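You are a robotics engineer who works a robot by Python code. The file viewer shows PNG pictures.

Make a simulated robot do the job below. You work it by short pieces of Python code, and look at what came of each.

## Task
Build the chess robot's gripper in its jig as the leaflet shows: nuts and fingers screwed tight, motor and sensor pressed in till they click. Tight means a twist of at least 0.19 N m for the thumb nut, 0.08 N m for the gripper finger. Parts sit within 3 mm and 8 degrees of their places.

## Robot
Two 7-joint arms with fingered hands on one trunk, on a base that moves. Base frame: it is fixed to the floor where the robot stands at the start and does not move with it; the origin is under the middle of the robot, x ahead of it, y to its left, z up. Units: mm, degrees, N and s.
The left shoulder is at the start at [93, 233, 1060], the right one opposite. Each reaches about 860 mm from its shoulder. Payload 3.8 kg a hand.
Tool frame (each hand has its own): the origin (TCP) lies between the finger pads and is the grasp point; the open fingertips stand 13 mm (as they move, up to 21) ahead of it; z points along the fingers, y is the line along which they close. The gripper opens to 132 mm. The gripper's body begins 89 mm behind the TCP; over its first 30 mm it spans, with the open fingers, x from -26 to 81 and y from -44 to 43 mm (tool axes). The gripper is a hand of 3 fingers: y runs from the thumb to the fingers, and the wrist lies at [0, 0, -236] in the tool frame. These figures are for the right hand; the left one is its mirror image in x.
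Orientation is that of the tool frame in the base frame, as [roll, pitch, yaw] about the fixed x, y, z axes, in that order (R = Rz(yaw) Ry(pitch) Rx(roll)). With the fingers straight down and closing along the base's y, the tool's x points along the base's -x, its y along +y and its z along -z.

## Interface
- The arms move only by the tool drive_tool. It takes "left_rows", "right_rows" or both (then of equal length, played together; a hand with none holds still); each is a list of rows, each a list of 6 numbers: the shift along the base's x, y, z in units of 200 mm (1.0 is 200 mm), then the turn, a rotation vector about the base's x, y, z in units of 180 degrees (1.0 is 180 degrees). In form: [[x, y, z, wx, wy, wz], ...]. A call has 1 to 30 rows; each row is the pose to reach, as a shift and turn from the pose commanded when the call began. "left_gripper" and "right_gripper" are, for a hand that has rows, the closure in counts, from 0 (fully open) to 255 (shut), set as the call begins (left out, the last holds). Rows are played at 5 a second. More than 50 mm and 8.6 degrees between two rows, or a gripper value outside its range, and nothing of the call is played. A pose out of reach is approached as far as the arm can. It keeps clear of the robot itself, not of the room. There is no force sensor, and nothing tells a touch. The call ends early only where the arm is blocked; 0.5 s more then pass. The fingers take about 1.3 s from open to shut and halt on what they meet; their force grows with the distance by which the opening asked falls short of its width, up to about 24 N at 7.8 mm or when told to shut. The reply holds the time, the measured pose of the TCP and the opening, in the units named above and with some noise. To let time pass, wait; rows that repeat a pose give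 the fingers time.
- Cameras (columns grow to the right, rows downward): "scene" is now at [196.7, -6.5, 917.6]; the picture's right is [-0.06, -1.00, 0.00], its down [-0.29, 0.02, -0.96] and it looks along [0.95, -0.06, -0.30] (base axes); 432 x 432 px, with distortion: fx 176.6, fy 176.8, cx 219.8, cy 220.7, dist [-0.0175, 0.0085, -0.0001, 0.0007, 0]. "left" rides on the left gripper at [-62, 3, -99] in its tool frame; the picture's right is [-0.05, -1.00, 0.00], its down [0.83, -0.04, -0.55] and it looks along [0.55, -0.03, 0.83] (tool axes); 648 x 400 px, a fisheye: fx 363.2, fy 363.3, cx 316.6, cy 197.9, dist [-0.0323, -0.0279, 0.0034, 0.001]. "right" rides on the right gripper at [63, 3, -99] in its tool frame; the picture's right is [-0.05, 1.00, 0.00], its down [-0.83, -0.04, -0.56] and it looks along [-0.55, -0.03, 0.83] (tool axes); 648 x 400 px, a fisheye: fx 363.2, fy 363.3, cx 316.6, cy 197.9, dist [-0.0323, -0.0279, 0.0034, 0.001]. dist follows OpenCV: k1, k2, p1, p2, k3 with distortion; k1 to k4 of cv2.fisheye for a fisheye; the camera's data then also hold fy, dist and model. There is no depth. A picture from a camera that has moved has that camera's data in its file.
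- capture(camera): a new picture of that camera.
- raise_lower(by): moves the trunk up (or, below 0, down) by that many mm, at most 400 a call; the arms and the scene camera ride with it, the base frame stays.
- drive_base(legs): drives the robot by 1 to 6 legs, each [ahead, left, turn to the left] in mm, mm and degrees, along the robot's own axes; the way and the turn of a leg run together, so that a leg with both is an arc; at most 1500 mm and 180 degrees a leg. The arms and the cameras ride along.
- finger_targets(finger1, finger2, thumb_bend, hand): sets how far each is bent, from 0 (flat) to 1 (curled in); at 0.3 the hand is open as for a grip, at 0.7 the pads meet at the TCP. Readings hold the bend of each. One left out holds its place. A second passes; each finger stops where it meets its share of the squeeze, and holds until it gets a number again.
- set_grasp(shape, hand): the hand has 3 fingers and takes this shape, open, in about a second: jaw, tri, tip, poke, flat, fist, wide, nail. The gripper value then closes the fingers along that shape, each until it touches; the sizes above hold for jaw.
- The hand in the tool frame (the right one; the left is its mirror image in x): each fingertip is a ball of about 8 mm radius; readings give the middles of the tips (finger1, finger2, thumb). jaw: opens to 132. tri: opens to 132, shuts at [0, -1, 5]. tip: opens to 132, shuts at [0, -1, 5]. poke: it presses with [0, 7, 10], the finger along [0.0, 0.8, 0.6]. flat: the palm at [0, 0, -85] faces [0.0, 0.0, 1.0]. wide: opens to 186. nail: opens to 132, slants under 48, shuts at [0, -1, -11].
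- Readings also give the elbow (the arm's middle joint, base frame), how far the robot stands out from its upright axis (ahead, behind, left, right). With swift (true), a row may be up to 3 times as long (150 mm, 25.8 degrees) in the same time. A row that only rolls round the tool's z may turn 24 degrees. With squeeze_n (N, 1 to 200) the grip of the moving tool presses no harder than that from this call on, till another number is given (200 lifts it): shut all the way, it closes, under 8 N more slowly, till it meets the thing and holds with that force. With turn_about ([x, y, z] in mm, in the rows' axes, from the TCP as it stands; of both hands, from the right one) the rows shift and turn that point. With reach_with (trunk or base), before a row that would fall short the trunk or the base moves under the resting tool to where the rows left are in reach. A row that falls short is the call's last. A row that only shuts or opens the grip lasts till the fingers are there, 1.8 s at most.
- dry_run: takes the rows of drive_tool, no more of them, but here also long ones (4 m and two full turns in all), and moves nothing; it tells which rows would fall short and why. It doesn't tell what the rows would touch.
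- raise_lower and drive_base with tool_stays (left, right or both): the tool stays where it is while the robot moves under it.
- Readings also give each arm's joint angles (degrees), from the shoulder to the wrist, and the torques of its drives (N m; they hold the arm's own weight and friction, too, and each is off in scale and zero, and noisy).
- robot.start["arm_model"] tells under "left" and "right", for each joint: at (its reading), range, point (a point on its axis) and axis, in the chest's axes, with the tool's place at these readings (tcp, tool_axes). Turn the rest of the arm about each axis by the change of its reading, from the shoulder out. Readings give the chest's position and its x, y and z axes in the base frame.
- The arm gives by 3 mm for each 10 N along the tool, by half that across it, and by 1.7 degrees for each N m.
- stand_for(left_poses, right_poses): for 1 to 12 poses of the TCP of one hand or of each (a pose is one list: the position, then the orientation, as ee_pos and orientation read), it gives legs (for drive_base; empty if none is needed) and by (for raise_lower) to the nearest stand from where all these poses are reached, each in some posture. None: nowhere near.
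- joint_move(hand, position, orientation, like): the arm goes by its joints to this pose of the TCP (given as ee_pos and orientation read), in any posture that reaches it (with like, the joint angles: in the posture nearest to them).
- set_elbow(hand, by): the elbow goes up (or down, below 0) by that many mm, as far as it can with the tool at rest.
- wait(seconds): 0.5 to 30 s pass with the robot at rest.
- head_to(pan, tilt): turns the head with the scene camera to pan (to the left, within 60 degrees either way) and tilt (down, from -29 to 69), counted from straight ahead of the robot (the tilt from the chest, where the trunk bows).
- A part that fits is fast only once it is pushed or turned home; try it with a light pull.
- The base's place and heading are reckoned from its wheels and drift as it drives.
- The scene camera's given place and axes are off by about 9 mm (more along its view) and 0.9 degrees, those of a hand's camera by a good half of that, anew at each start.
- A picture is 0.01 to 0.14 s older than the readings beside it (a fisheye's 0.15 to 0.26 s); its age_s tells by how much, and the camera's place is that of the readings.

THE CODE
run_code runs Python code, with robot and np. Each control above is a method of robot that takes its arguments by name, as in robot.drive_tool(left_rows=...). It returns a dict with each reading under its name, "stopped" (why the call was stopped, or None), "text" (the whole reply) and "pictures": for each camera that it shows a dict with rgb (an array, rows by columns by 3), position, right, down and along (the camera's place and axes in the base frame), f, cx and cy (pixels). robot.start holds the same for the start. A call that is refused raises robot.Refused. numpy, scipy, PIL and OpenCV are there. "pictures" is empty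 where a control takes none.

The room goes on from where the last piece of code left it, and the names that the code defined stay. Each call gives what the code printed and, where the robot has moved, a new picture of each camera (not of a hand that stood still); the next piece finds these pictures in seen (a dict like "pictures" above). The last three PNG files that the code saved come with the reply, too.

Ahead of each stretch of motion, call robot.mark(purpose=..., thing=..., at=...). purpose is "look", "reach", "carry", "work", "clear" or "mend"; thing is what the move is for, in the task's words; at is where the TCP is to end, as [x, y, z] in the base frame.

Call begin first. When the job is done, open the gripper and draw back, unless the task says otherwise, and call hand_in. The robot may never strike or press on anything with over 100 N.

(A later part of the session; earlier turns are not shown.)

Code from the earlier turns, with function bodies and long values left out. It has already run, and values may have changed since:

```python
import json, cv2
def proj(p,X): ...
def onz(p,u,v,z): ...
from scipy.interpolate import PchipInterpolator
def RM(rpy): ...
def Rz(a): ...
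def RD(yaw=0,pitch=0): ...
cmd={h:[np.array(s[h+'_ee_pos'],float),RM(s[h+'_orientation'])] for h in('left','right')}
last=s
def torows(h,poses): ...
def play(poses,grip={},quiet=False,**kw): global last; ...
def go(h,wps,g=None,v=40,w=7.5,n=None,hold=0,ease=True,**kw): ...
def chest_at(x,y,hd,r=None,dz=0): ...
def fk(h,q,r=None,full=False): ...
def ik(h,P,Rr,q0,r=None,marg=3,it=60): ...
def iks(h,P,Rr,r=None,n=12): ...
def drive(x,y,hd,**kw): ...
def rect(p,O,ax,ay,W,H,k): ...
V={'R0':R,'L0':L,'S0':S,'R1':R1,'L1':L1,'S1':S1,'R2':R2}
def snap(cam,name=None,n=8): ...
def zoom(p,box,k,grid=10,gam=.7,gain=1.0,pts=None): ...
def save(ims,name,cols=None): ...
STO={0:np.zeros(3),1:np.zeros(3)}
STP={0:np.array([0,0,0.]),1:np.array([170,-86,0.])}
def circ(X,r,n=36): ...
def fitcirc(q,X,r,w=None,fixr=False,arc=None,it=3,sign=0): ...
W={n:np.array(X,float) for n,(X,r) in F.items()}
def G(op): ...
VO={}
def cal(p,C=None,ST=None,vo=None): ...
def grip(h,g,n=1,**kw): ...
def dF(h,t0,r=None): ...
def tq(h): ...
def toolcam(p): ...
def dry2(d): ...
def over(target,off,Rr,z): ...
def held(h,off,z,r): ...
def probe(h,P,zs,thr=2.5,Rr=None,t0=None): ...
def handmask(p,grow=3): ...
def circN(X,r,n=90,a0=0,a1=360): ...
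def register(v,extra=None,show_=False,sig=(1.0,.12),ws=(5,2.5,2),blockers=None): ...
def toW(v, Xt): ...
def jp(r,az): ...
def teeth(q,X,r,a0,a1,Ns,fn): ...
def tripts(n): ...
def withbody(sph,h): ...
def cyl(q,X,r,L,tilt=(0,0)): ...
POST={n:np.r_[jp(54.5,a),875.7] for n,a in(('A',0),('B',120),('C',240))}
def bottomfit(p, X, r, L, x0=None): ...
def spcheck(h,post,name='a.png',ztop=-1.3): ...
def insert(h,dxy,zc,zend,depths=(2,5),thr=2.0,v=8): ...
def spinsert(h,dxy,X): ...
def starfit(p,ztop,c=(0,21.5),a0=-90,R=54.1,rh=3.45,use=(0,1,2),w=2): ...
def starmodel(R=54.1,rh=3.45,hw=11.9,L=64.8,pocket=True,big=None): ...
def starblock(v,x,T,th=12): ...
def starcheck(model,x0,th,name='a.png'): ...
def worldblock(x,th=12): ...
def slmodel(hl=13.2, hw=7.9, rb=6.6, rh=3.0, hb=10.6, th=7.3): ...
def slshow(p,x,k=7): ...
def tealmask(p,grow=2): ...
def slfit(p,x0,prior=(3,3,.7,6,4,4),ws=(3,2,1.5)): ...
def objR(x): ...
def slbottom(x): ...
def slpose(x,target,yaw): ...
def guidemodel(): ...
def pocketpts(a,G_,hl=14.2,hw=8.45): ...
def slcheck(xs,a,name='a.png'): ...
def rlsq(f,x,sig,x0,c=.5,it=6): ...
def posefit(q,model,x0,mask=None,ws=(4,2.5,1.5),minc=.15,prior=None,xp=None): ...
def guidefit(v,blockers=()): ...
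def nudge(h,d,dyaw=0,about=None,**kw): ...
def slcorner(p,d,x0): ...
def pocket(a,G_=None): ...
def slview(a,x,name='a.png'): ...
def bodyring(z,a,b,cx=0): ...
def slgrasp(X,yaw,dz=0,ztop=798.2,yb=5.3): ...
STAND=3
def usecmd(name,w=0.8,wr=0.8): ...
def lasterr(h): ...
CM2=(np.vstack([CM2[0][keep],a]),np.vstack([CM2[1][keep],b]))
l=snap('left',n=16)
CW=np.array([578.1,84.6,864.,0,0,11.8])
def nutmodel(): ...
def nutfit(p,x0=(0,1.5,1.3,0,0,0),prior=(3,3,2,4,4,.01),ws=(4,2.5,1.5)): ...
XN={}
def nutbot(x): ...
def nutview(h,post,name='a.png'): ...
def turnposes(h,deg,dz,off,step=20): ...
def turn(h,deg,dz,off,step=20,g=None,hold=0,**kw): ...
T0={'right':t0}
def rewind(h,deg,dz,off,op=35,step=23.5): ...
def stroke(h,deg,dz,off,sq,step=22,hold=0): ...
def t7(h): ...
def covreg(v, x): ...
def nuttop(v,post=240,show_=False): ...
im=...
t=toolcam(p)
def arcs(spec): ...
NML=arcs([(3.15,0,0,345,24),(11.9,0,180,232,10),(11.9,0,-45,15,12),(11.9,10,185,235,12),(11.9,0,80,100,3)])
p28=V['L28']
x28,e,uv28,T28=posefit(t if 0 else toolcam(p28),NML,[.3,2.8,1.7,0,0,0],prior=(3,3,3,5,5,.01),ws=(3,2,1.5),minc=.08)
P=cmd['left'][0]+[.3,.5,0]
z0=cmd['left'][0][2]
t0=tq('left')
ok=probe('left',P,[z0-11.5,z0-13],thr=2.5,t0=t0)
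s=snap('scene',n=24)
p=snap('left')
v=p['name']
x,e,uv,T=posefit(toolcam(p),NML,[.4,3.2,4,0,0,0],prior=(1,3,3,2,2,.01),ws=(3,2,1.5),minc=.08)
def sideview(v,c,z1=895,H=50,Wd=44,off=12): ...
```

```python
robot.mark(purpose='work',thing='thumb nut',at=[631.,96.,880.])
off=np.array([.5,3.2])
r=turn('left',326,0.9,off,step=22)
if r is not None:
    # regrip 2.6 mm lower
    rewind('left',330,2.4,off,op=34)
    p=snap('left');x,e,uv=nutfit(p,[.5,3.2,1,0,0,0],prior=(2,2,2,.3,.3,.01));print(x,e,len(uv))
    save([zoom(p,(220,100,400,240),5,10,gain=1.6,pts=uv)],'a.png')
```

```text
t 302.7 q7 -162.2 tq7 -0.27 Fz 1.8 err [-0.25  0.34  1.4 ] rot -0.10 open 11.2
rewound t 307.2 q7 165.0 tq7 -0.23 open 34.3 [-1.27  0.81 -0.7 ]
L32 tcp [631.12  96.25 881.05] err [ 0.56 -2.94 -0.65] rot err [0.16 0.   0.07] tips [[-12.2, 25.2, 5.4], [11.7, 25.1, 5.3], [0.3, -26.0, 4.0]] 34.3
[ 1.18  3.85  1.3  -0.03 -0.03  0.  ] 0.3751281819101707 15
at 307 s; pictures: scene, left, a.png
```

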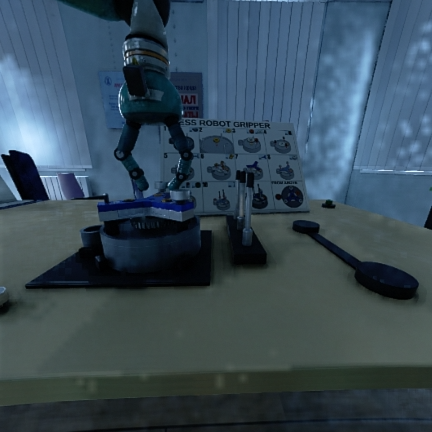

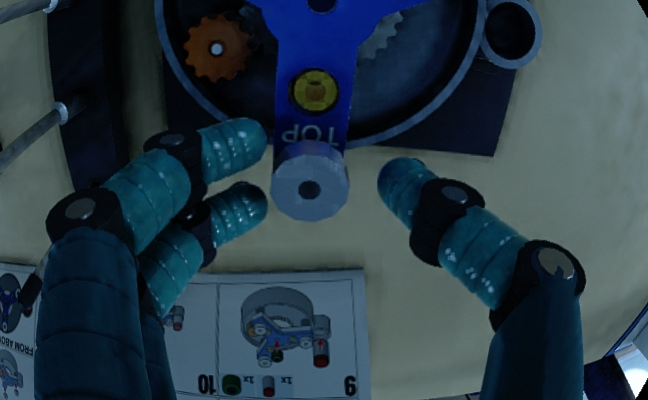

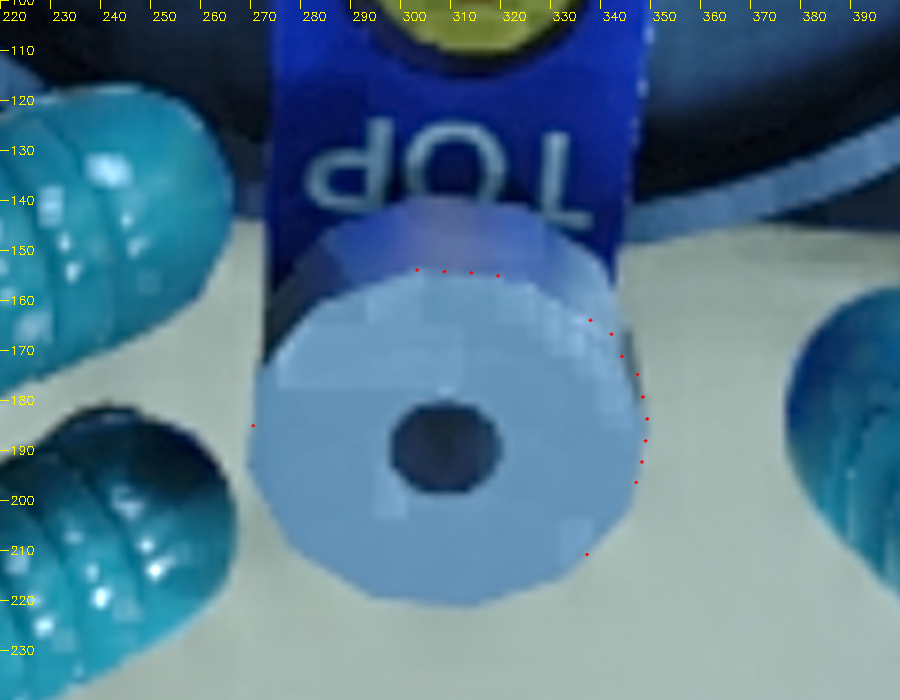

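```python
P0,R0=cmd['left'];off=np.array([-.2,2.8])
cmdP=P0+R0.apply([0,1.0,0])+[0,0,1.9]
play({'left':[(cmdP,R0)]},{},quiet=True);T0['left']=tq('left')
tot=326
for k in range(3):
    stroke('left',332,0.92,off,10);tot+=332
    if t7('left')>.15: break
    rewind('left',332,0,off,op=34)
print(tot,cmd['left'][0])
s=snap('scene',n=24);p=snap('left');t=toolcam(p);print(fitcirc(t,[-.2,2.8,.2],3.15,w=2))
save([zoom(p,(220,100,400,240),5,10,gain=1.6),sideview(s['name'],POST['A'])],'a.png')
```

```text
t 312.8 q7 -164.2 tq7 -0.15 Fz -3.2 err [-0.57  0.33 -1.48] rot 0.00 open 14.9
rewound t 317.9 q7 165.0 tq7 -0.23 open 33.5 [-0.11 -0.32 -0.48]
t 322.8 q7 -164.3 tq7 -0.23 Fz -1.3 err [-0.67  1.33 -0.76] rot -0.30 open 15.8
rewound t 327.4 q7 165.0 tq7 -0.15 open 34.2 [ 0.49  1.68 -0.16]
t 332.1 q7 -164.2 tq7 -0.17 Fz -1.7 err [ 0.33 -0.47 -1.54] rot 0.00 open 15.2
rewound t 336.7 q7 165.2 tq7 -0.15 open 34.5 [-0.71  1.38  0.06]
1322 [630.81  98.22 880.84]
S28
L33 tcp [632.8   94.99 879.74] err [ 1.99 -3.24 -1.1 ] rot err [-0.07 -0.05 -0.19] tips [[-11.6, 25.1, 5.2], [11.8, 24.5, 5.5], [-0.1, -26.4, 4.6]] 34.5
(array([-0.08,  2.58,  0.2 ]), np.float64(3.243639309565378), np.float64(0.06128345592406707))
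S28 reg [ 0.96 -0.46  0.04 -0.06  0.02 -0.  ] n 128 med px 0.44
at 337 s; pictures: scene, a.png
```

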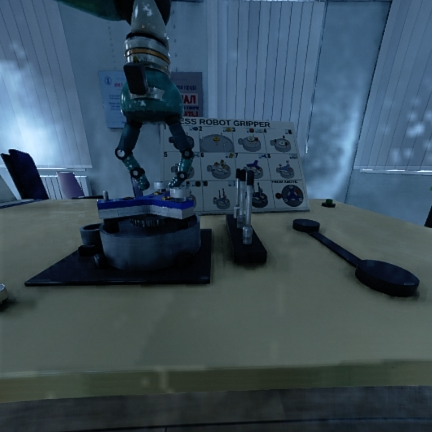

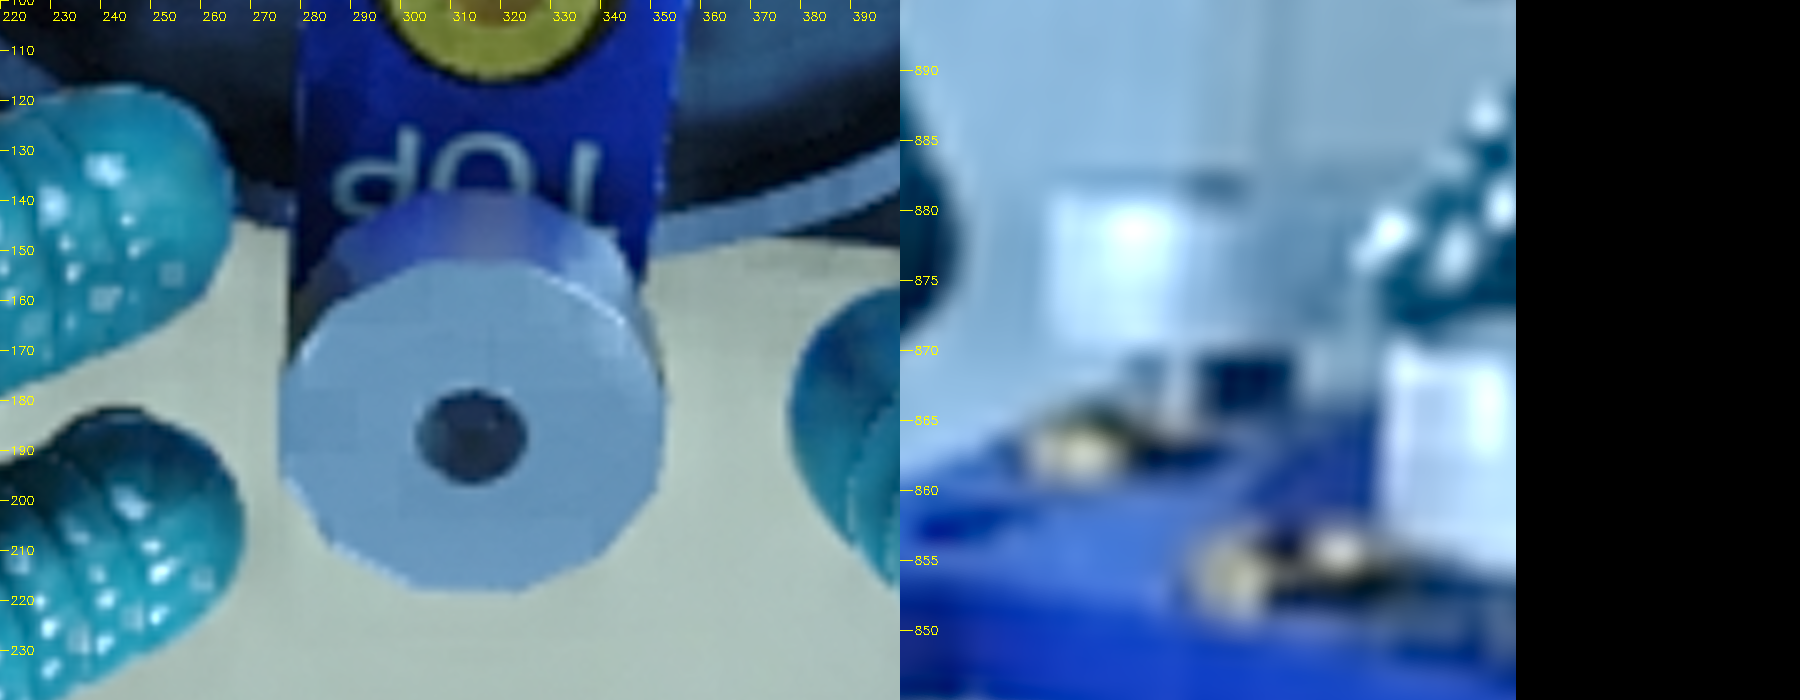

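```python
def tighten(h,off,first,room,lo=.12,goal=.29,sq=18,big=33,small=14,pitch=1.):
    stroke(h,first,first/360*pitch,off,sq);tot=first
    while tot<room-2:
        v_=t7(h)
        if v_>goal:break
        d=min(big if v_<lo else (small if v_<goal-.06 else small*.6),room-tot);turn(h,d,d/360*pitch,off,step=22);tot+=d
    print('turned',tot,'torque',t7(h));return tot
tighten('left',off,220,334)
```

```text
t 340.0 q7 -51.8 tq7 -0.3 Fz -1.5 err [-0.49  0.67 -0.73] rot 0.40 open 14.3
t 340.8 q7 -84.3 tq7 -0.5 Fz 0.2 err [0.71 0.31 0.96] rot 0.40 open 13.3
turned 253 torque 0.317
at 341 s; pictures: scene, left
```

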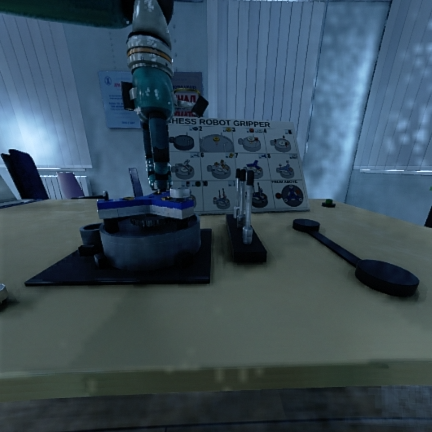

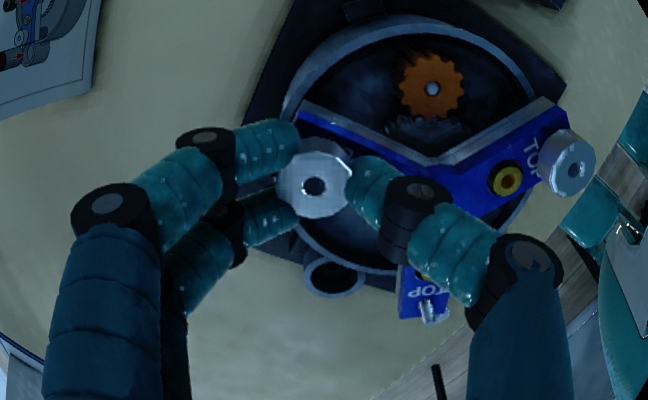

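```python
def planr(h,wps,v=40,w=18):
    # like plan, for paths whose only turn is a roll; wps give the position and the unwrapped yaw
    p0,R0=cmd[h];Ps=[p0]+[np.array(p,float) for p,_ in wps];Y=[0]+[y for _,y in wps]
    d=[max(np.linalg.norm(Ps[i+1]-Ps[i])/v,abs(Y[i+1]-Y[i])/w,1e-3) for i in range(len(Ps)-1)];T=np.r_[0,np.cumsum(d)]
    fp=PchipInterpolator(T,np.array(Ps));fy=PchipInterpolator(T,Y);N=int(np.ceil(T[-1]+1.5))
    while True:
        k=np.arange(N)+.5;vel=np.minimum(1,np.minimum(k,N-k)/1.6);t=np.cumsum(vel)/vel.sum()*T[-1];t=np.minimum(t,T[-1]);PP=fp(t);YY=fy(t)
        if np.linalg.norm(np.diff(np.vstack([p0,PP]),axis=0),axis=1).max()<49 and np.abs(np.diff(np.r_[0,YY])).max()<23.5:break
        N+=1
    return [(PP[i],Rz(YY[i])*R0) for i in range(N)]
def yawof(h): return (cmd[h][1].as_euler('xyz',degrees=True)[2]+360)%360-180
def dryp(ps):
    t=robot.dry_run(**{h+'_rows':torows(h,v[:30]) for h,v in ps.items()})['text'];print('\n'.join(l for l in t.split('\n') if 'fingertips' not in l));return 'fall short' not in t
robot.mark(purpose='clear',thing='thumb nut',at=[631.,96.,915.])
grip('left',G(44),n=1,quiet=True)
y0=yawof('left');print(y0)
Rl_=RD(170);Pl=over(W['nutN'],[0,2.2],Rl_,797.0);P0=cmd['left'][0]
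D=170-y0
ps=planr('left',[(P0+[0,0,26],0),([600,125,930],.25*D),([500,175,925],.7*D),(Pl+[0,0,70],.95*D),(Pl+[0,0,30],D)],v=35)
print(len(ps),ik('left',Pl,Rl_,np.array(last['left_joint angles'])+[0,0,0,0,0,0,230])[:2])
if dryp({'left':ps}):
    robot.mark(purpose='reach',thing='thumb nut',at=[float(a) for a in Pl])
    try: play({'left':ps+[ps[-1]]*2},{})
    except robot.Refused as e: print('refused',e);play({'left':ps+[ps[-1]]*2},{},swift=True)
    p=snap('left');usecmd(p['name'],.8,.5);q=cal(p)
    X,r_,e=fitcirc(q,W['nutN'],12,w=4);X,r_,e=fitcirc(q,X,12);print(X,r_,e,fitcirc(q,X,3,w=1));W['nutN']=X
```

```text
-59.00000000000006
16 (array([ 68.31,  63.85, -28.7 , 141.  , -92.03, 112.  , 152.  ]), np.float64(14.751639329652324))
left hand would fall short: row 12, 13, 14, 15, 16 (row 12: joint 6, 7 at its end (1 is at the shoulder); short by 5.0 mm and 75.0 degrees; another posture of the arm reaches the last pose; with reach_with the robot looks for a place from which the rows are in reach)
at 342 s; pictures: scene, left
```

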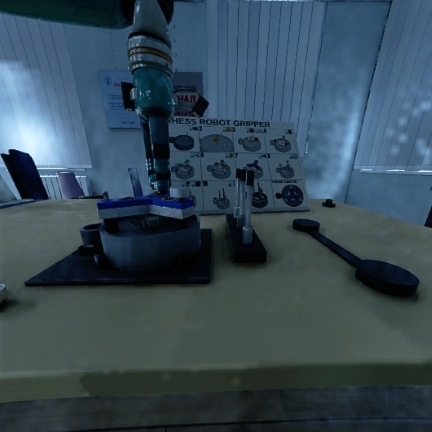

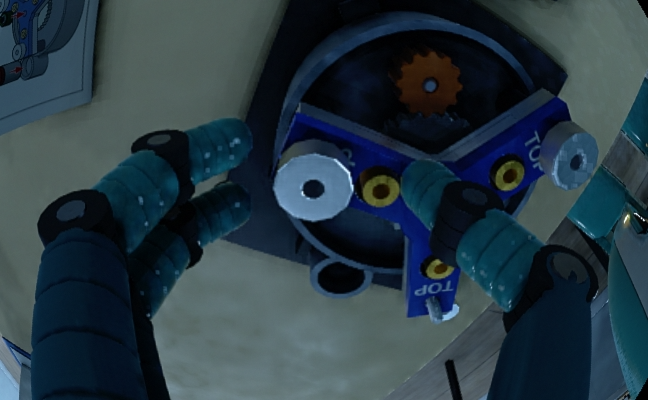

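```python
def rowsu(h,poses):
    rows=np.array(torows(h,poses));prev=np.zeros(3)
    for r in rows:
        w=r[3:];n=np.linalg.norm(w)
        if n>1e-6:
            c=[w*(n+2*k)/n for k in(-1,0,1)];w=min(c,key=lambda a:np.linalg.norm(a-prev))
        r[3:]=w;prev=w
    return rows.tolist()
def dryp(ps):
    t=robot.dry_run(**{h+'_rows':rowsu(h,v[:30]) for h,v in ps.items()})['text'];print('\n'.join(l for l in t.split('\n') if 'fingertips' not in l));return 'fall short' not in t
for yw in(170,12,25):
    D=yw-y0;Rl_=RD(yw);Pl=over(W['nutN'],[0,2.2],Rl_,797.0)
    ps=planr('left',[(P0+[0,0,26],0),([600,125,930],.25*D),([500,175,925],.7*D),(Pl+[0,0,70],.95*D),(Pl+[0,0,30],D),(Pl,D)],v=35)
    print(yw,len(ps));dryp({'left':ps})
    print([ (round(m),q.round(0)) for m,q,el in iks('left',Pl,Rl_)[:2]])
print(last['chest position'],fk('left',last['left_joint angles'],None,True)[2][:3])
```

```text
170 17
left hand would fall short: row 15, 16, 17 (row 15: joint 4, 6 at its end (1 is at the shoulder); short by 23.0 mm and 8.0 degrees; another posture of the arm reaches the last pose; with reach_with the robot looks for a place from which the rows are in reach)
[(5, array([-57., 133.,  85., 139.,  92., -73., -30.])), (5, array([-52., 133.,  79., 139.,  93., -71., -30.]))]
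12 12
left hand would fall short: row 9, 10, 11, 12 (row 9: joint 4 at its end (1 is at the shoulder); short by 8.0 mm and 1.0 degrees; another posture of the arm reaches the last pose; with reach_with the robot looks for a place from which the rows are in reach)
[(3, array([-15., 144.,  41., 140., 103., -50., 169.]))]
25 12
left hand would fall short: row 10, 11, 12 (row 10: joint 4, 6 at its end (1 is at the shoulder); short by 22.0 mm and 2.0 degrees; another posture of the arm reaches the last pose; with reach_with the robot looks for a place from which the rows are in reach)
[(5, array([-34., 137.,  61., 139., -83.,  62.,   5.])), (3, array([-15., 144.,  41., 140., -77.,  50.,   3.]))]
[216.7, -75.2, 1039.7] [[ 195.94   98.32 1029.77]
 [ 212.06  163.41 1045.92]
 [ 285.65  225.02 1057.95]]
at 342 s; pictures: scene
```

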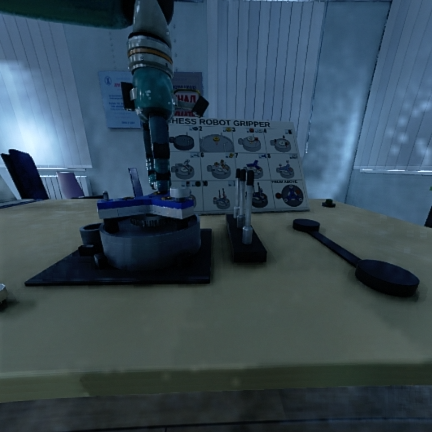

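```python
for yw in(-30,-78):
    Rm=RD(yw);Pm=over(W['motor'],[0,1.5],Rm,826);print(yw);dry2({'right':[(Pm+[0,0,40],Rm),(Pm,Rm)]})
E=lambda P,R_:[float(a) for a in P]+[float(a) for a in R_.as_euler('xyz',degrees=True)]
Rl_=RD(170);Pl=over(W['nutN'],[0,2.2],Rl_,797.0)
print(robot.stand_for(left_poses=[E(Pl,Rl_),E(POST['B']+[0,0,5],RD(90))],right_poses=[E(Pm,Rm),E(W['cup']+[0,0,20],Rm)])['text'])
Z=np.array([[V[k]['rd']['chest position'][2],*(Rz(-V[k]['rd']['robot x, y, heading'][2]).apply(np.array(V[k]['rd']['chest position'])-[*V[k]['rd']['robot x, y, heading'][:2],0])[:1]),V[k]['rd']['chest axes'][0][2]] for k in V if 'rd' in V[k] and 'chest position' in V[k]['rd']])
print(np.polyfit(Z[:,0],Z[:,1],1),np.polyfit(Z[:,0],np.degrees(np.arcsin(-Z[:,2])),1),Z[:,0].min(),Z[:,0].max())
ql=np.array(last['left_joint angles'])+[0,0,0,0,0,0,230];qr=np.array(last['right_joint angles'])
for dn,dz in((0,0),(0,80),(0,120),(-30,0),(-50,0)):
    b=np.array(last['robot x, y, heading'][:2])+Rz(12.4).apply([dn,0,0])[:2];ch=chest_at(b[0],b[1],12.4,dz=dz)
    print(dn,dz,[(q.round(0),round(e,1)) for q,e,_ in(ik('left',Pl,Rl_,ql,ch),ik('right',Pm,Rm,[118,91,-83,142,98,-79,60],ch),ik('right',W['cup']+[0,0,20],Rm,[136,36,-86,99,108,-81,90],ch))])
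```

```text
-30
right hand would fall short: row 2 (row 2: joint 2, 4 at its end (1 is at the shoulder); short by 29.0 mm and 0.0 degrees; another posture of the arm reaches the last pose; with reach_with the robot looks for a place from which the rows are in reach)
-78
right hand would fall short: row 8, 9 (row 8: joint 2, 4 at its end (1 is at the shoulder); short by 28.0 mm and 2.0 degrees; another posture of the arm reaches the last pose; with reach_with the robot looks for a place from which the rows are in reach)
legs: [[0.0, 150.0, 0.0]]
by: 0.0
[ -0.38 444.78] [ -0.08 111.68] 1039.9 1051.8
0 0 [(array([ 68.,  64., -29., 141., -92., 112., 152.]), np.float64(14.8)), (array([ 25., 144., -11., 141., 123., -44.,  40.]), np.float64(15.8)), (array([136.,  16., -87.,  76., 107., -81.,  88.]), np.float64(0.0))]
0 80 [(array([  52.,   57.,  -29.,  141., -114.,  112.,  143.]), np.float64(4.3)), (array([ 24.,  81.,  -0., 141.,  81., -95.,  58.]), np.float64(14.6)), (array([129.,  13., -92.,  76., 101., -75.,  89.]), np.float64(0.1))]
0 120 [(array([  89.,   75.,  -84.,  141., -115.,   74.,  157.]), np.float64(0.0)), (array([  22.,   65.,    0.,  141.,   67., -105.,   53.]), np.float64(7.2)), (array([125.,  11., -94.,  74.,  98., -72.,  89.]), np.float64(0.1))]
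-30 0 [(array([103.,  82., -72., 141., -90.,  83., 151.]), np.float64(0.0)), (array([ 40., 111.,  -9., 141., 102., -76.,  58.]), np.float64(0.2)), (array([135.,  15., -88.,  69., 107., -82.,  82.]), np.float64(0.1))]
-50 0 [(array([103.,  81., -72., 137., -89.,  83., 148.]), np.float64(0.0)), (array([112., 108., -83., 140.,  98., -77.,  58.]), np.float64(0.0)), (array([134.,  13., -88.,  63., 107., -83.,  78.]), np.float64(0.0))]
at 342 s; pictures: scene
```

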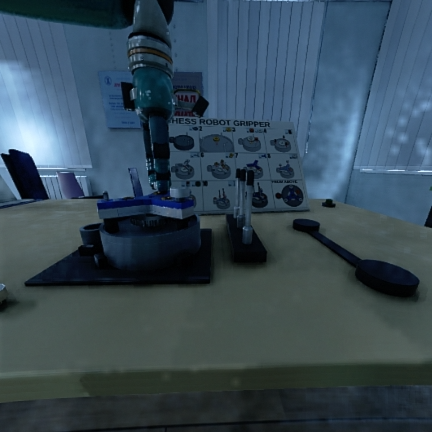

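```python
robot.mark(purpose='clear',thing='thumb nut',at=[625.,100.,930.])
ps=planr('left',[(P0+[0,0,24],0),(P0+[-6,3,50],45)],v=25);play({'left':ps},{},quiet=True)
def newstand(x,y,hd,**kw):
    global STAND
    so=np.r_[STO[STAND][:2],0];pc={h:[cmd[h][0].copy(),cmd[h][1]] for h in cmd};rb={h:(np.array(last[h+'_ee_pos']),RM(last[h+'_orientation'])) for h in cmd}
    r=drive(x,y,hd,**kw);STAND+=1;STO[STAND]=so.copy();STP[STAND]=np.array([x,y,0.])
    for h in cmd:
        dy=np.degrees((RM(r[h+'_orientation'])*rb[h][1].inv()).as_rotvec()[2])
        cmd[h]=[np.r_[np.array(r[h+'_ee_pos'][:2])+so[:2],pc[h][0][2]],Rz(dy)*pc[h][1]]
    return r
b=np.array(last['robot x, y, heading'][:2])+Rz(12.4).apply([-60,25,0])[:2];print(b,last['robot x, y, heading'])
Rl_=RD(170);Pl=over(W['nutN'],[0,2.2],Rl_,797.0)
robot.mark(purpose='reach',thing='thumb nut',at=[float(a) for a in Pl])
r=newstand(b[0],b[1],12.4)
l=snap('left');s=snap('scene');p=snap('right')
usecmd(l['name'],1,.5);im=register(l['name'],sig=(4,.1),ws=(5,3,2),blockers=worldblock(CW,19),show_=True);register(s['name'],sig=(4,.1),ws=(3,2,1.5))
save(im,'a.png')
```

```text
Traceback (most recent call last):
  File "code153", line 2, in <module>
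    ps=planr('left',[(P0+[0,0,24],0),(P0+[-6,3,50],45)],v=25);play({'left':ps},{},quiet=True)
                                                              ~~~~^^^^^^^^^^^^^^^^^^^^^^^^^^^
  File "code4", line 48, in play
    r=robot.drive_tool(**a); last=r
Refused: row 3 steps farther than a row can; nothing moved
at 342 s; pictures: scene
```

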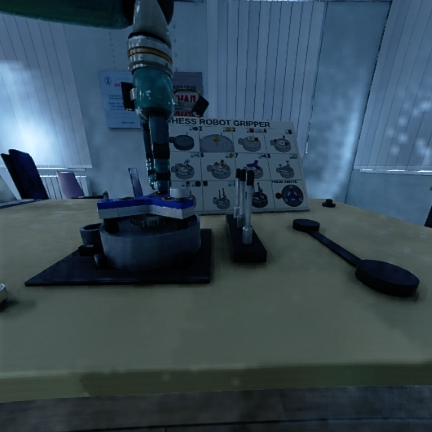

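```python
robot.mark(purpose='clear',thing='thumb nut',at=[625.,100.,930.])
ps=planr('left',[(P0+[0,0,24],0),(P0+[-6,3,50],45)],v=25);play({'left':ps},{},quiet=True,swift=True)
def newstand(x,y,hd,**kw):
    global STAND
    so=np.r_[STO[STAND][:2],0];pc={h:[cmd[h][0].copy(),cmd[h][1]] for h in cmd};rb={h:(np.array(last[h+'_ee_pos']),RM(last[h+'_orientation'])) for h in cmd}
    r=drive(x,y,hd,**kw);STAND+=1;STO[STAND]=so.copy();STP[STAND]=np.array([x,y,0.])
    for h in cmd:
        dy=np.degrees((RM(r[h+'_orientation'])*rb[h][1].inv()).as_rotvec()[2])
        cmd[h]=[np.r_[np.array(r[h+'_ee_pos'][:2])+so[:2],pc[h][0][2]],Rz(dy)*pc[h][1]]
    return r
b=np.array(last['robot x, y, heading'][:2])+Rz(12.4).apply([-60,25,0])[:2];print(b,last['robot x, y, heading'])
Rl_=RD(170);Pl=over(W['nutN'],[0,2.2],Rl_,797.0)
robot.mark(purpose='reach',thing='thumb nut',at=[float(a) for a in Pl])
r=newstand(b[0],b[1],12.4)
l=snap('left');s=snap('scene');p=snap('right')
usecmd(l['name'],1,.5);im=register(l['name'],sig=(4,.1),ws=(5,3,2),blockers=worldblock(CW,19),show_=True);register(s['name'],sig=(4,.1),ws=(3,2,1.5))
save(im,'a.png')
```

```text
[103.13 -75.27] [167.1, -86.8, 12.4]
t 344.9 stopped None
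  left [560.8, 108.1, 930.2] [179.8, 0.2, 165.7] open 44.6 q [126.3, 56.2, -72.2, 102.7, -75.1, 96.0, -40.9] err [0. 0. 0.]
  right [476.0, -295.3, 896.8] [-180.0, -0.1, 150.1] open 44.1 q [82.0, 113.9, -35.0, 143.9, 115.4, -84.6, 11.5] err [0. 0. 0.]
[106.3, -74.6, 12.5] [151.2, -63.4, 1040.4] [567.0, 280.0, 417.0, 611.0]
L34 tcp [559.73 106.86 929.44] err [ 0.83 -3.34 -0.7 ] rot err [ 0.26 -0.11 -0.06] tips [[-13.2, 30.2, 4.7], [11.9, 31.6, 5.3], [-0.3, -31.0, 3.7]] 44.6
S29
R85 tcp [ 474.28 -295.48  896.73] err [ 0.18 -2.28  1.73] rot err [0.1  0.02 0.04] tips [[11.9, 29.8, 5.1], [-11.3, 29.2, 4.5], [0.3, -31.0, 3.7]] 44.1
L34 reg [ 3.19 -1.7  -0.87 -0.   -0.    0.  ] n 97 med px 0.13
S29 reg [-0.74 -0.77 -5.84 -0.05 -1.42 -0.  ] n 136 med px 0.3
at 345 s; pictures: scene, right, left, a.png
```

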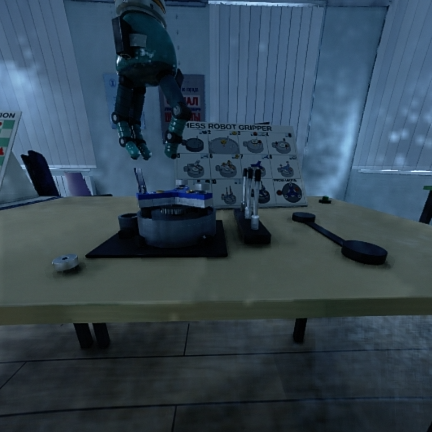

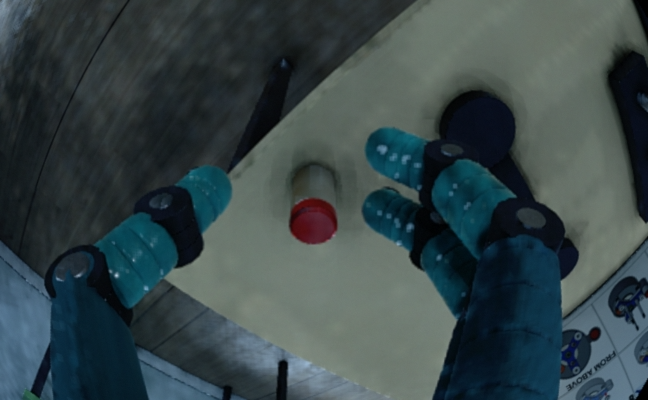

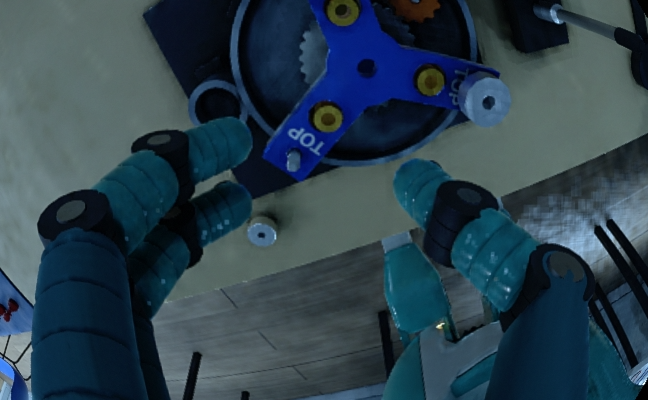

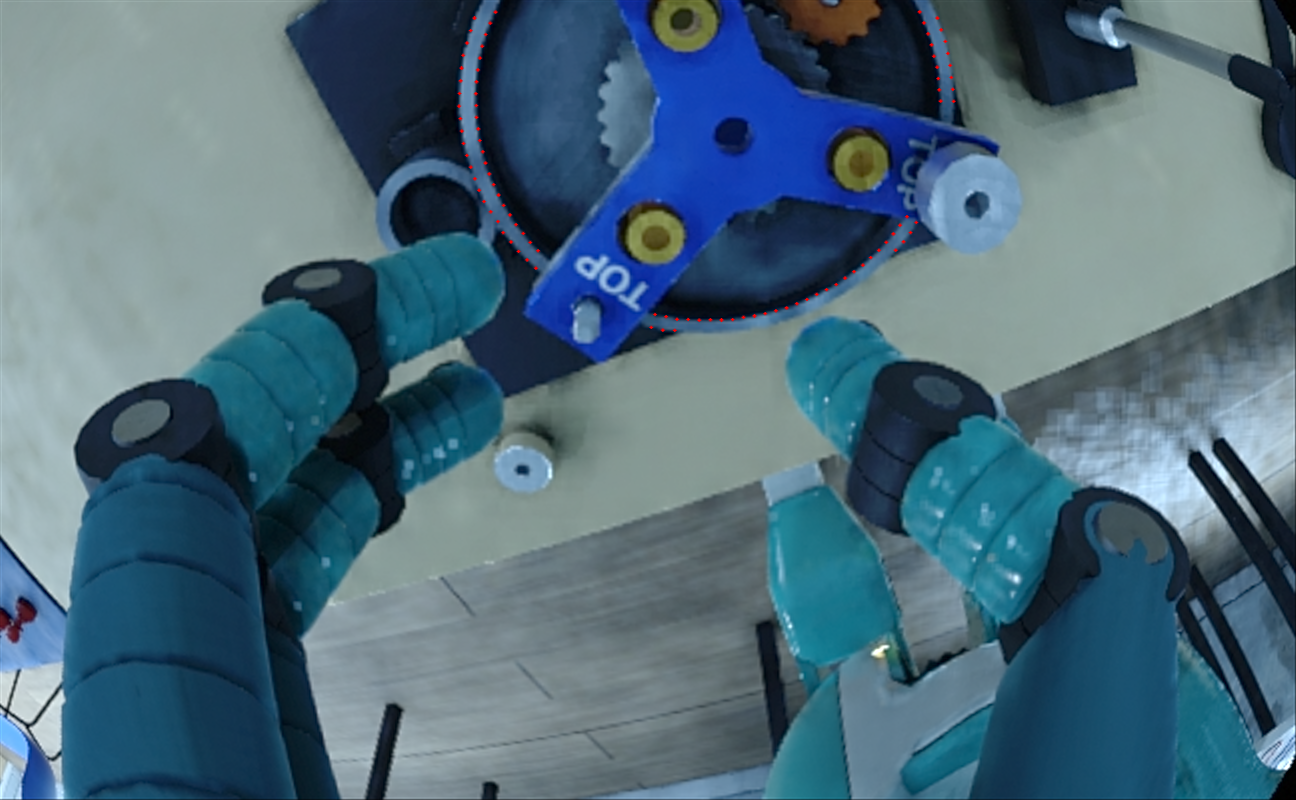

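```python
usecmd('R85',1,.5);q=cal(V['R85'])
Xm,r_,e=fitcirc(q,onz(q,313.5,226,830.6),11,w=2);print('motor top',Xm,r_,e,W['motor']-Xm)
dS=np.array([3.0,-1.5,0]);STO[STAND]=STO[STAND]+dS
for v in('L34','S29'): VO[v][:2]-=dS[:2]
cmd['left'][0]+=[3.19,-1.7,0];cmd['right'][0]+=[2.6,-1.3,0]
q=cal(V['L34']);X,r_,e=fitcirc(q,W['nutN'],12,w=3);print('nutN',X,r_)
P0=cmd['left'][0];y0=yawof('left');D=170-y0
ps=planr('left',[([505,160,925],.5*D),(Pl+[3,0,70],.92*D),(Pl+[0,0,30],D)],v=35)
if dryp({'left':ps+[(Pl,ps[-1][1])]}):
    play({'left':ps+[ps[-1]]*2},{},swift=True)
    p=snap('left');usecmd(p['name'],.8,.5);q=cal(p)
    X,r_,e=fitcirc(q,W['nutN'],12,w=4);X,r_,e=fitcirc(q,X,12);print(X,r_,e,fitcirc(q,X,3,w=1));W['nutN']=X
```

```text
motor top [ 531.35 -323.37  830.6 ] 11.830533982645742 0.08948442412953499 [1.05 0.27 0.  ]
nutN [444.36 179.89 795.6 ] 12.082515895423214
every row is in reach
t 348.0 stopped None
  left [441.4, 179.4, 826.2] [-180.0, 0.0, -10.2] open 44.6 q [126.1, 78.2, -91.6, 134.8, -82.1, 76.0, 149.3] err [-2.89 -1.8  -0.8 ]
L35 tcp [441.5  178.26 825.71] err [-2.79 -2.94 -1.29] rot err [-0.05 -0.01 -0.21] tips [[-13.2, 30.2, 4.7], [11.9, 31.6, 5.3], [-0.3, -31.0, 3.7]] 44.6
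[446.16 179.26 795.6 ] 12.703539729802275 0.11417101781116909 (array([447.72, 179.34, 795.6 ]), np.float64(3.203077784367477), np.float64(0.03763974734372462))
at 348 s; pictures: scene, left
```

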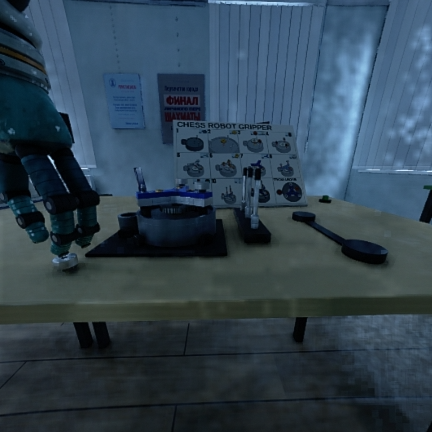

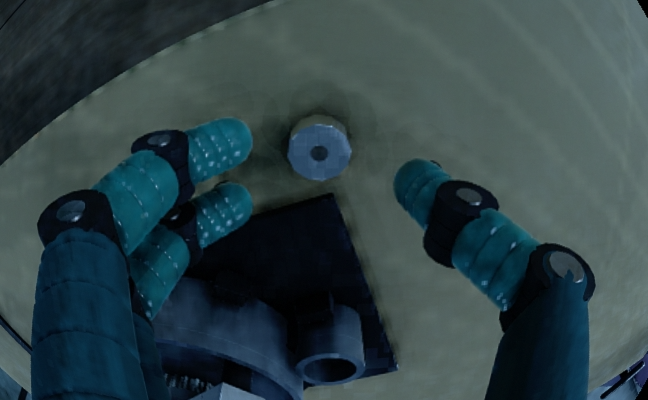

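```python
Xh=np.array([447.72,179.34,795.6]);print(fitcirc(q,Xh,12,w=1.2))
W['nutN']=np.array([443.9,179.0,796.]);dd=W['nutN']-Xh;dd[2]=0
cmd['left'][0]+=dd;STO[STAND]=STO[STAND]+[-3.5,-.2,0];cmd['right'][0]+=[-3.3,.3,0]
for v in('L34','S29'): VO[v][:2]+=[3.5,.2]
Pl=over(W['nutN'],[0,2.3],Rl_,796.3)
go('left',[(Pl+[0,0,12],Rl_),(Pl,Rl_)],v=12,hold=2)
p=snap('left');t=toolcam(p);print(fitcirc(t,[0,2.3,.3],3.15,w=2),fitcirc(t,[0,2.3,.3],11.93,w=1.5))
```

```text
(array([447.69, 179.3 , 795.6 ]), np.float64(11.971518713781812), np.float64(0.08317220756022636))
t 349.5 stopped None
  left [447.4, 179.6, 794.6] [-180.0, 0.0, -10.2] open 44.6 q [122.0, 76.4, -93.2, 133.8, -87.2, 73.6, 150.0] err [ 3.1  -1.67 -1.7 ]
L36 tcp [445.7  180.15 794.74] err [ 1.4  -1.11 -1.56] rot err [ 0.02  0.05 -0.24] tips [[-13.2, 30.2, 4.7], [11.9, 31.6, 5.3], [-0.3, -31.0, 3.7]] 44.6
(array([-0.91,  2.41,  0.3 ]), np.float64(3.199747825160653), np.float64(0.054446979070820106)) (array([-0.91,  2.42,  0.3 ]), np.float64(11.965900127754235), np.float64(0.08892684181365795))
at 350 s; pictures: scene, left
```

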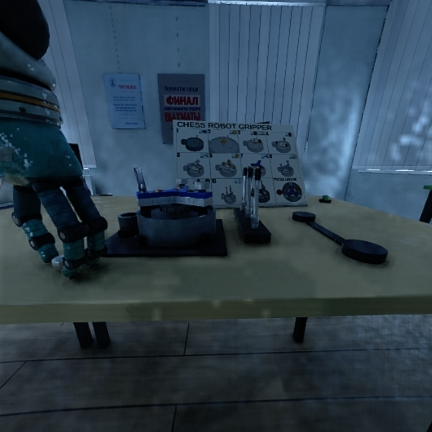

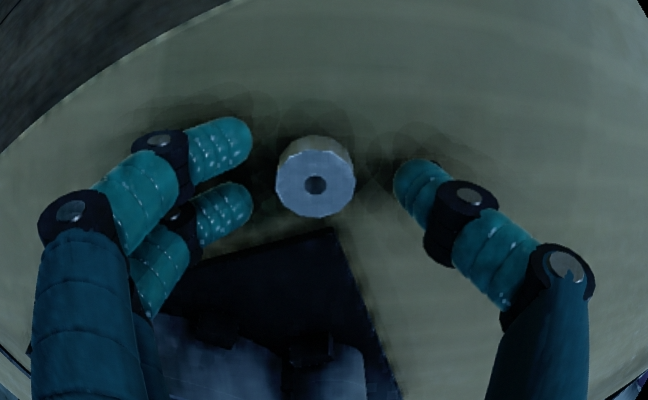

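```python
grip('left',255,n=2,squeeze_n=9,quiet=True)
Rp=RD(190);print(ik('left',POST['B']+[0,0,15],Rp,last['left_joint angles'])[:2])
Pp=POST['B']+[0,0,4.5]-Rp.apply([-.3,2.7,16.3])
wps=[(Pl+[0,0,14],Rl_),(Pl+[6,-3,75],RD(174)),([505,146,915],RD(184)),(Pp+[0,0,14],Rp),(Pp,Rp)]
if dry2({'left':wps}):
    robot.mark(purpose='carry',thing='thumb nut',at=[float(a) for a in Pp+[0,0,-12]])
    go('left',wps,v=24,hold=2)
    p=snap('left');v=p['name'];usecmd(v,.6,.5);t=toolcam(p)
    x,e,uv,T=posefit(t,NML,[-.3,2.7,.7,0,0,0],prior=(.7,3,3,3,3,.01),ws=(3,2,1.5),minc=.08);print(x,e,len(uv));XN['left']=x
    blk=[np.vstack([toW(v,circ(x[:3]+[0,0,z],13,12)) for z in(0,10)])]
    register(v,blockers=blk+worldblock(CW,19));q=cal(p);m=handmask(p,2);cv2.fillConvexPoly(m,cv2.convexHull(proj(q,blk[0]).astype(np.int32)),1)
    xc,ec,uvc,Tc=posefit(q,CM2,CW,mask=m,prior=[1,1,.1,.05,.05,.5],ws=(3,2,1.5));print('cover',xc-CW,len(uvc))
    b=toW(v,nutbot(x));print('bottom',b,'top',toW(v,x[:3]),'d',POST['B']-b,'post by cover',Tc(xc)[0][:0],xc[:3]+Rz(xc[5]+120).apply([54.3,0,0]))
    save([zoom(p,(220,40,400,240),5,10,gain=1.5,pts=np.vstack([uv,uvc,proj(q,circ([*POST['B'][:2],864],3.4,16))])),zoom(p,(220,40,400,240),5,10,gain=1.5)],'a.png')
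```

```text
(array([132.96,  61.96, -87.9 , 110.25, -72.45,  83.24, 162.56]), np.float64(0.011360555790172854))
every row is in reach
t 354.2 stopped None
  left [544.7, 127.1, 895.6] [-180.0, 0.2, 10.0] open 15.4 q [134.6, 62.1, -89.1, 109.3, -71.1, 83.2, 161.3] err [ 3.24 -0.73 -0.9 ]
L37 tcp [543.92 125.18 894.69] err [ 2.46 -2.65 -1.81] rot err [-0.03  0.29 -0.14] tips [[-12.1, 13.8, 5.8], [11.7, 13.1, 3.7], [0.5, -18.3, 3.8]] 15.4
[-1.54  2.51 -0.6   4.11  2.55 -0.  ] 0.42565899186402906 55
L37 reg [ 1.1   0.98  0.08  0.01 -0.03  0.02] n 78 med px 0.23
cover [ 0.35 -0.26  0.01  0.   -0.01 -0.59] 45
bottom [542.   126.41 880.94] top [541.54 125.19 896.49] d [-0.37 -1.29 -5.24] post by cover [] [542.68 125.19 864.01]
at 354 s; pictures: scene, left, a.png
```

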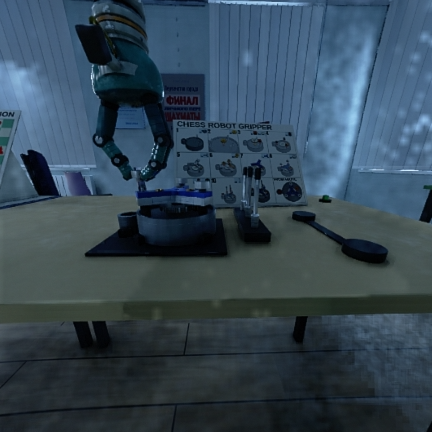

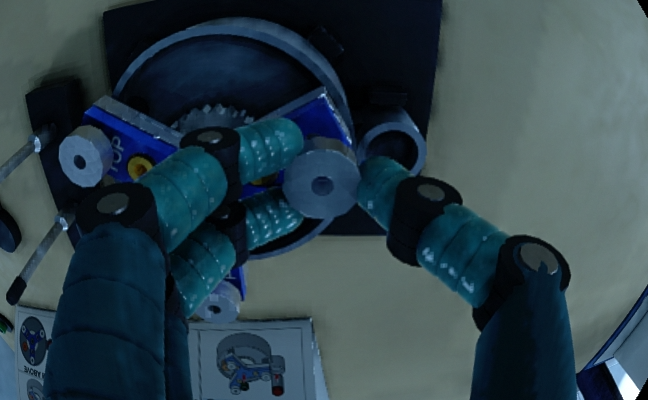

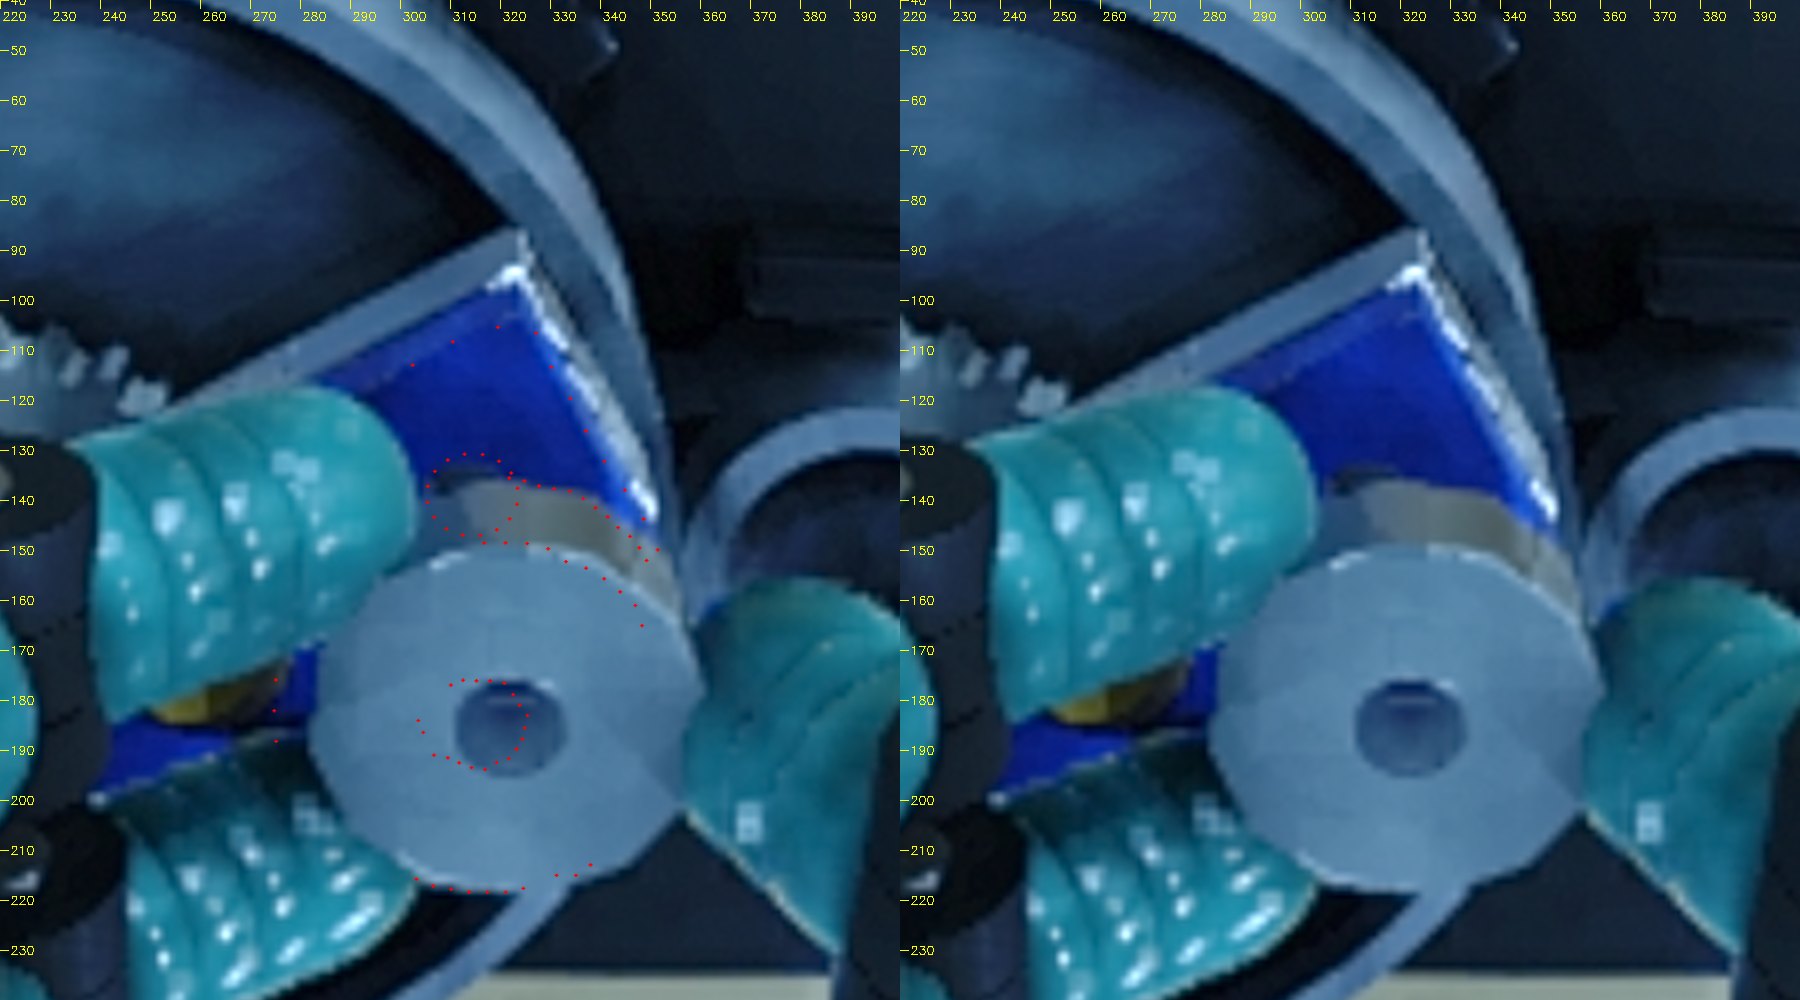

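```python
X0=onz(t,322,185.6,.5)
x,e,uv,T=posefit(t,NML,[*X0,0,0,0],prior=(.7,3,1,3,3,.01),ws=(2.5,2,1.5),minc=.08);print(x,e,len(uv));XN['left']=x
b=toW(v,nutbot(x));print('bottom',b,'top',toW(v,x[:3]),'d',POST['B']-b)
Xc=onz(q,322.3,102.8,864);print('corner',Xc,CW[:3]+Rz(CW[5]+120).apply([64.9,11.9,0]),POST['B']+Rz(132).apply([10.5,11.9,0]))
save([zoom(p,(270,80,380,230),7,10,gain=1.5,pts=np.vstack([proj(t,T(x)[0]),proj(q,circ([*POST['B'][:2],864],3.4,16))]))],'a.png')
```

```text
[-1.25  0.34 -0.51  0.38  3.36 -0.  ] 0.24759438644305098 61
bottom [542.29 127.63 880.82] top [541.44 127.37 896.4 ] d [-0.66 -2.51 -5.12]
corner [527.05 124.73 864.  ] [525.97 125.05 864.  ] [525.76 124.96 875.7 ]
at 354 s; pictures: a.png
```

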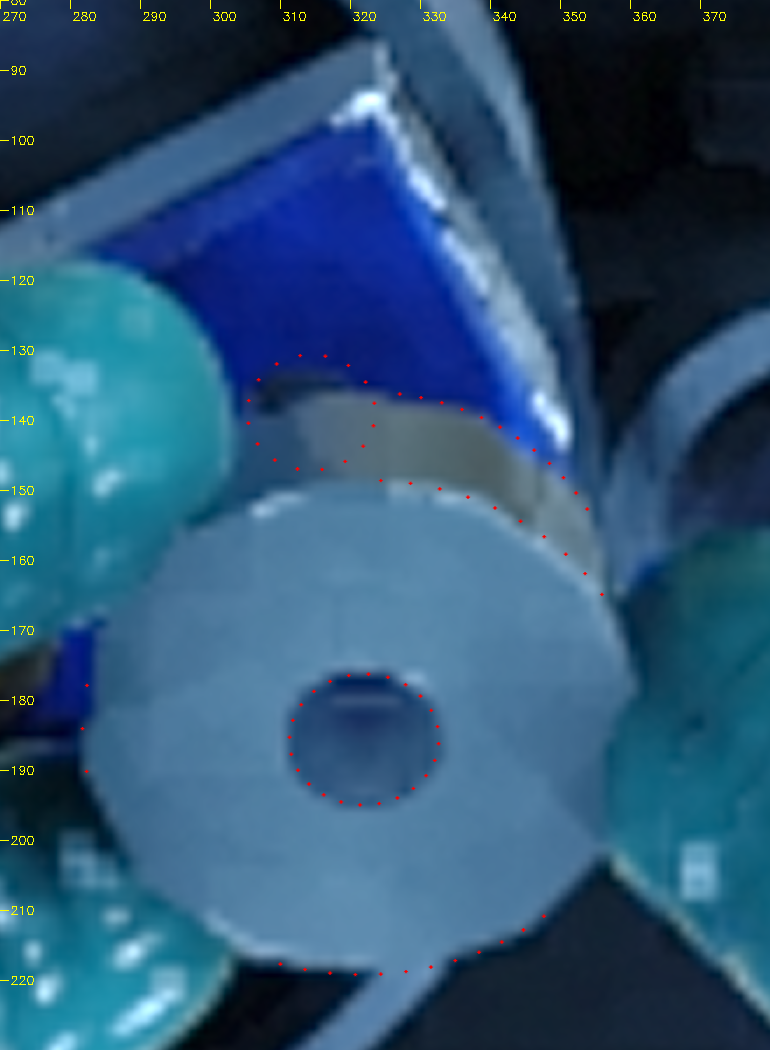

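```python
P=cmd['left'][0]+[.2,-2.5,0]
go('left',[([P[0],P[1],893],None)],v=5,quiet=True);t0=tq('left');T0['left']=t0
ok=probe('left',P,[890,887,884.8,883.3,882],thr=2.5,t0=t0);print(ok)
s=snap('scene',n=24);p=snap('left');t=toolcam(p);print(fitcirc(t,[-.8,.4,.2],3.15,w=1.5))
save([zoom(p,(220,100,400,240),5,10,gain=1.6),sideview(s['name'],POST['B'])],'a.png')
```

```text
z 890 F 0.1 read [ 0.24 -0.73  0.3 ] cam [ 3.45 -2.32 -1.55]
z 887 F -0.1 read [-0.86 -0.43 -1.3 ] cam [ 3.83 -1.62 -1.5 ]
z 884.8 F -3.2 read [ 0.34 -0.93 -1.4 ] cam [ 2.13 -1.88 -1.04]
z 883.3 F -1.3 read [ 0.34 -1.03 -0.1 ] cam [ 2.01 -2.    0.31]
z 882 F -0.3 read [ 0.04 -0.83  1.  ] cam [ 2.25 -2.29  0.45]
True
S30
L38 tcp [543.91 123.03 882.45] err [ 2.25 -2.29  0.45] rot err [-0.13  0.11 -0.12] tips [[-12.6, 14.2, 5.3], [11.5, 13.1, 5.2], [0.5, -18.3, 3.8]] 15.0
(array([-0.41, -0.12,  0.2 ]), np.float64(3.2747446505075413), np.float64(0.04289584753012238))
S30 reg [-0.11  0.25 -3.3  -0.03 -0.88  0.  ] n 132 med px 0.33
at 358 s; pictures: scene, left, a.png
```

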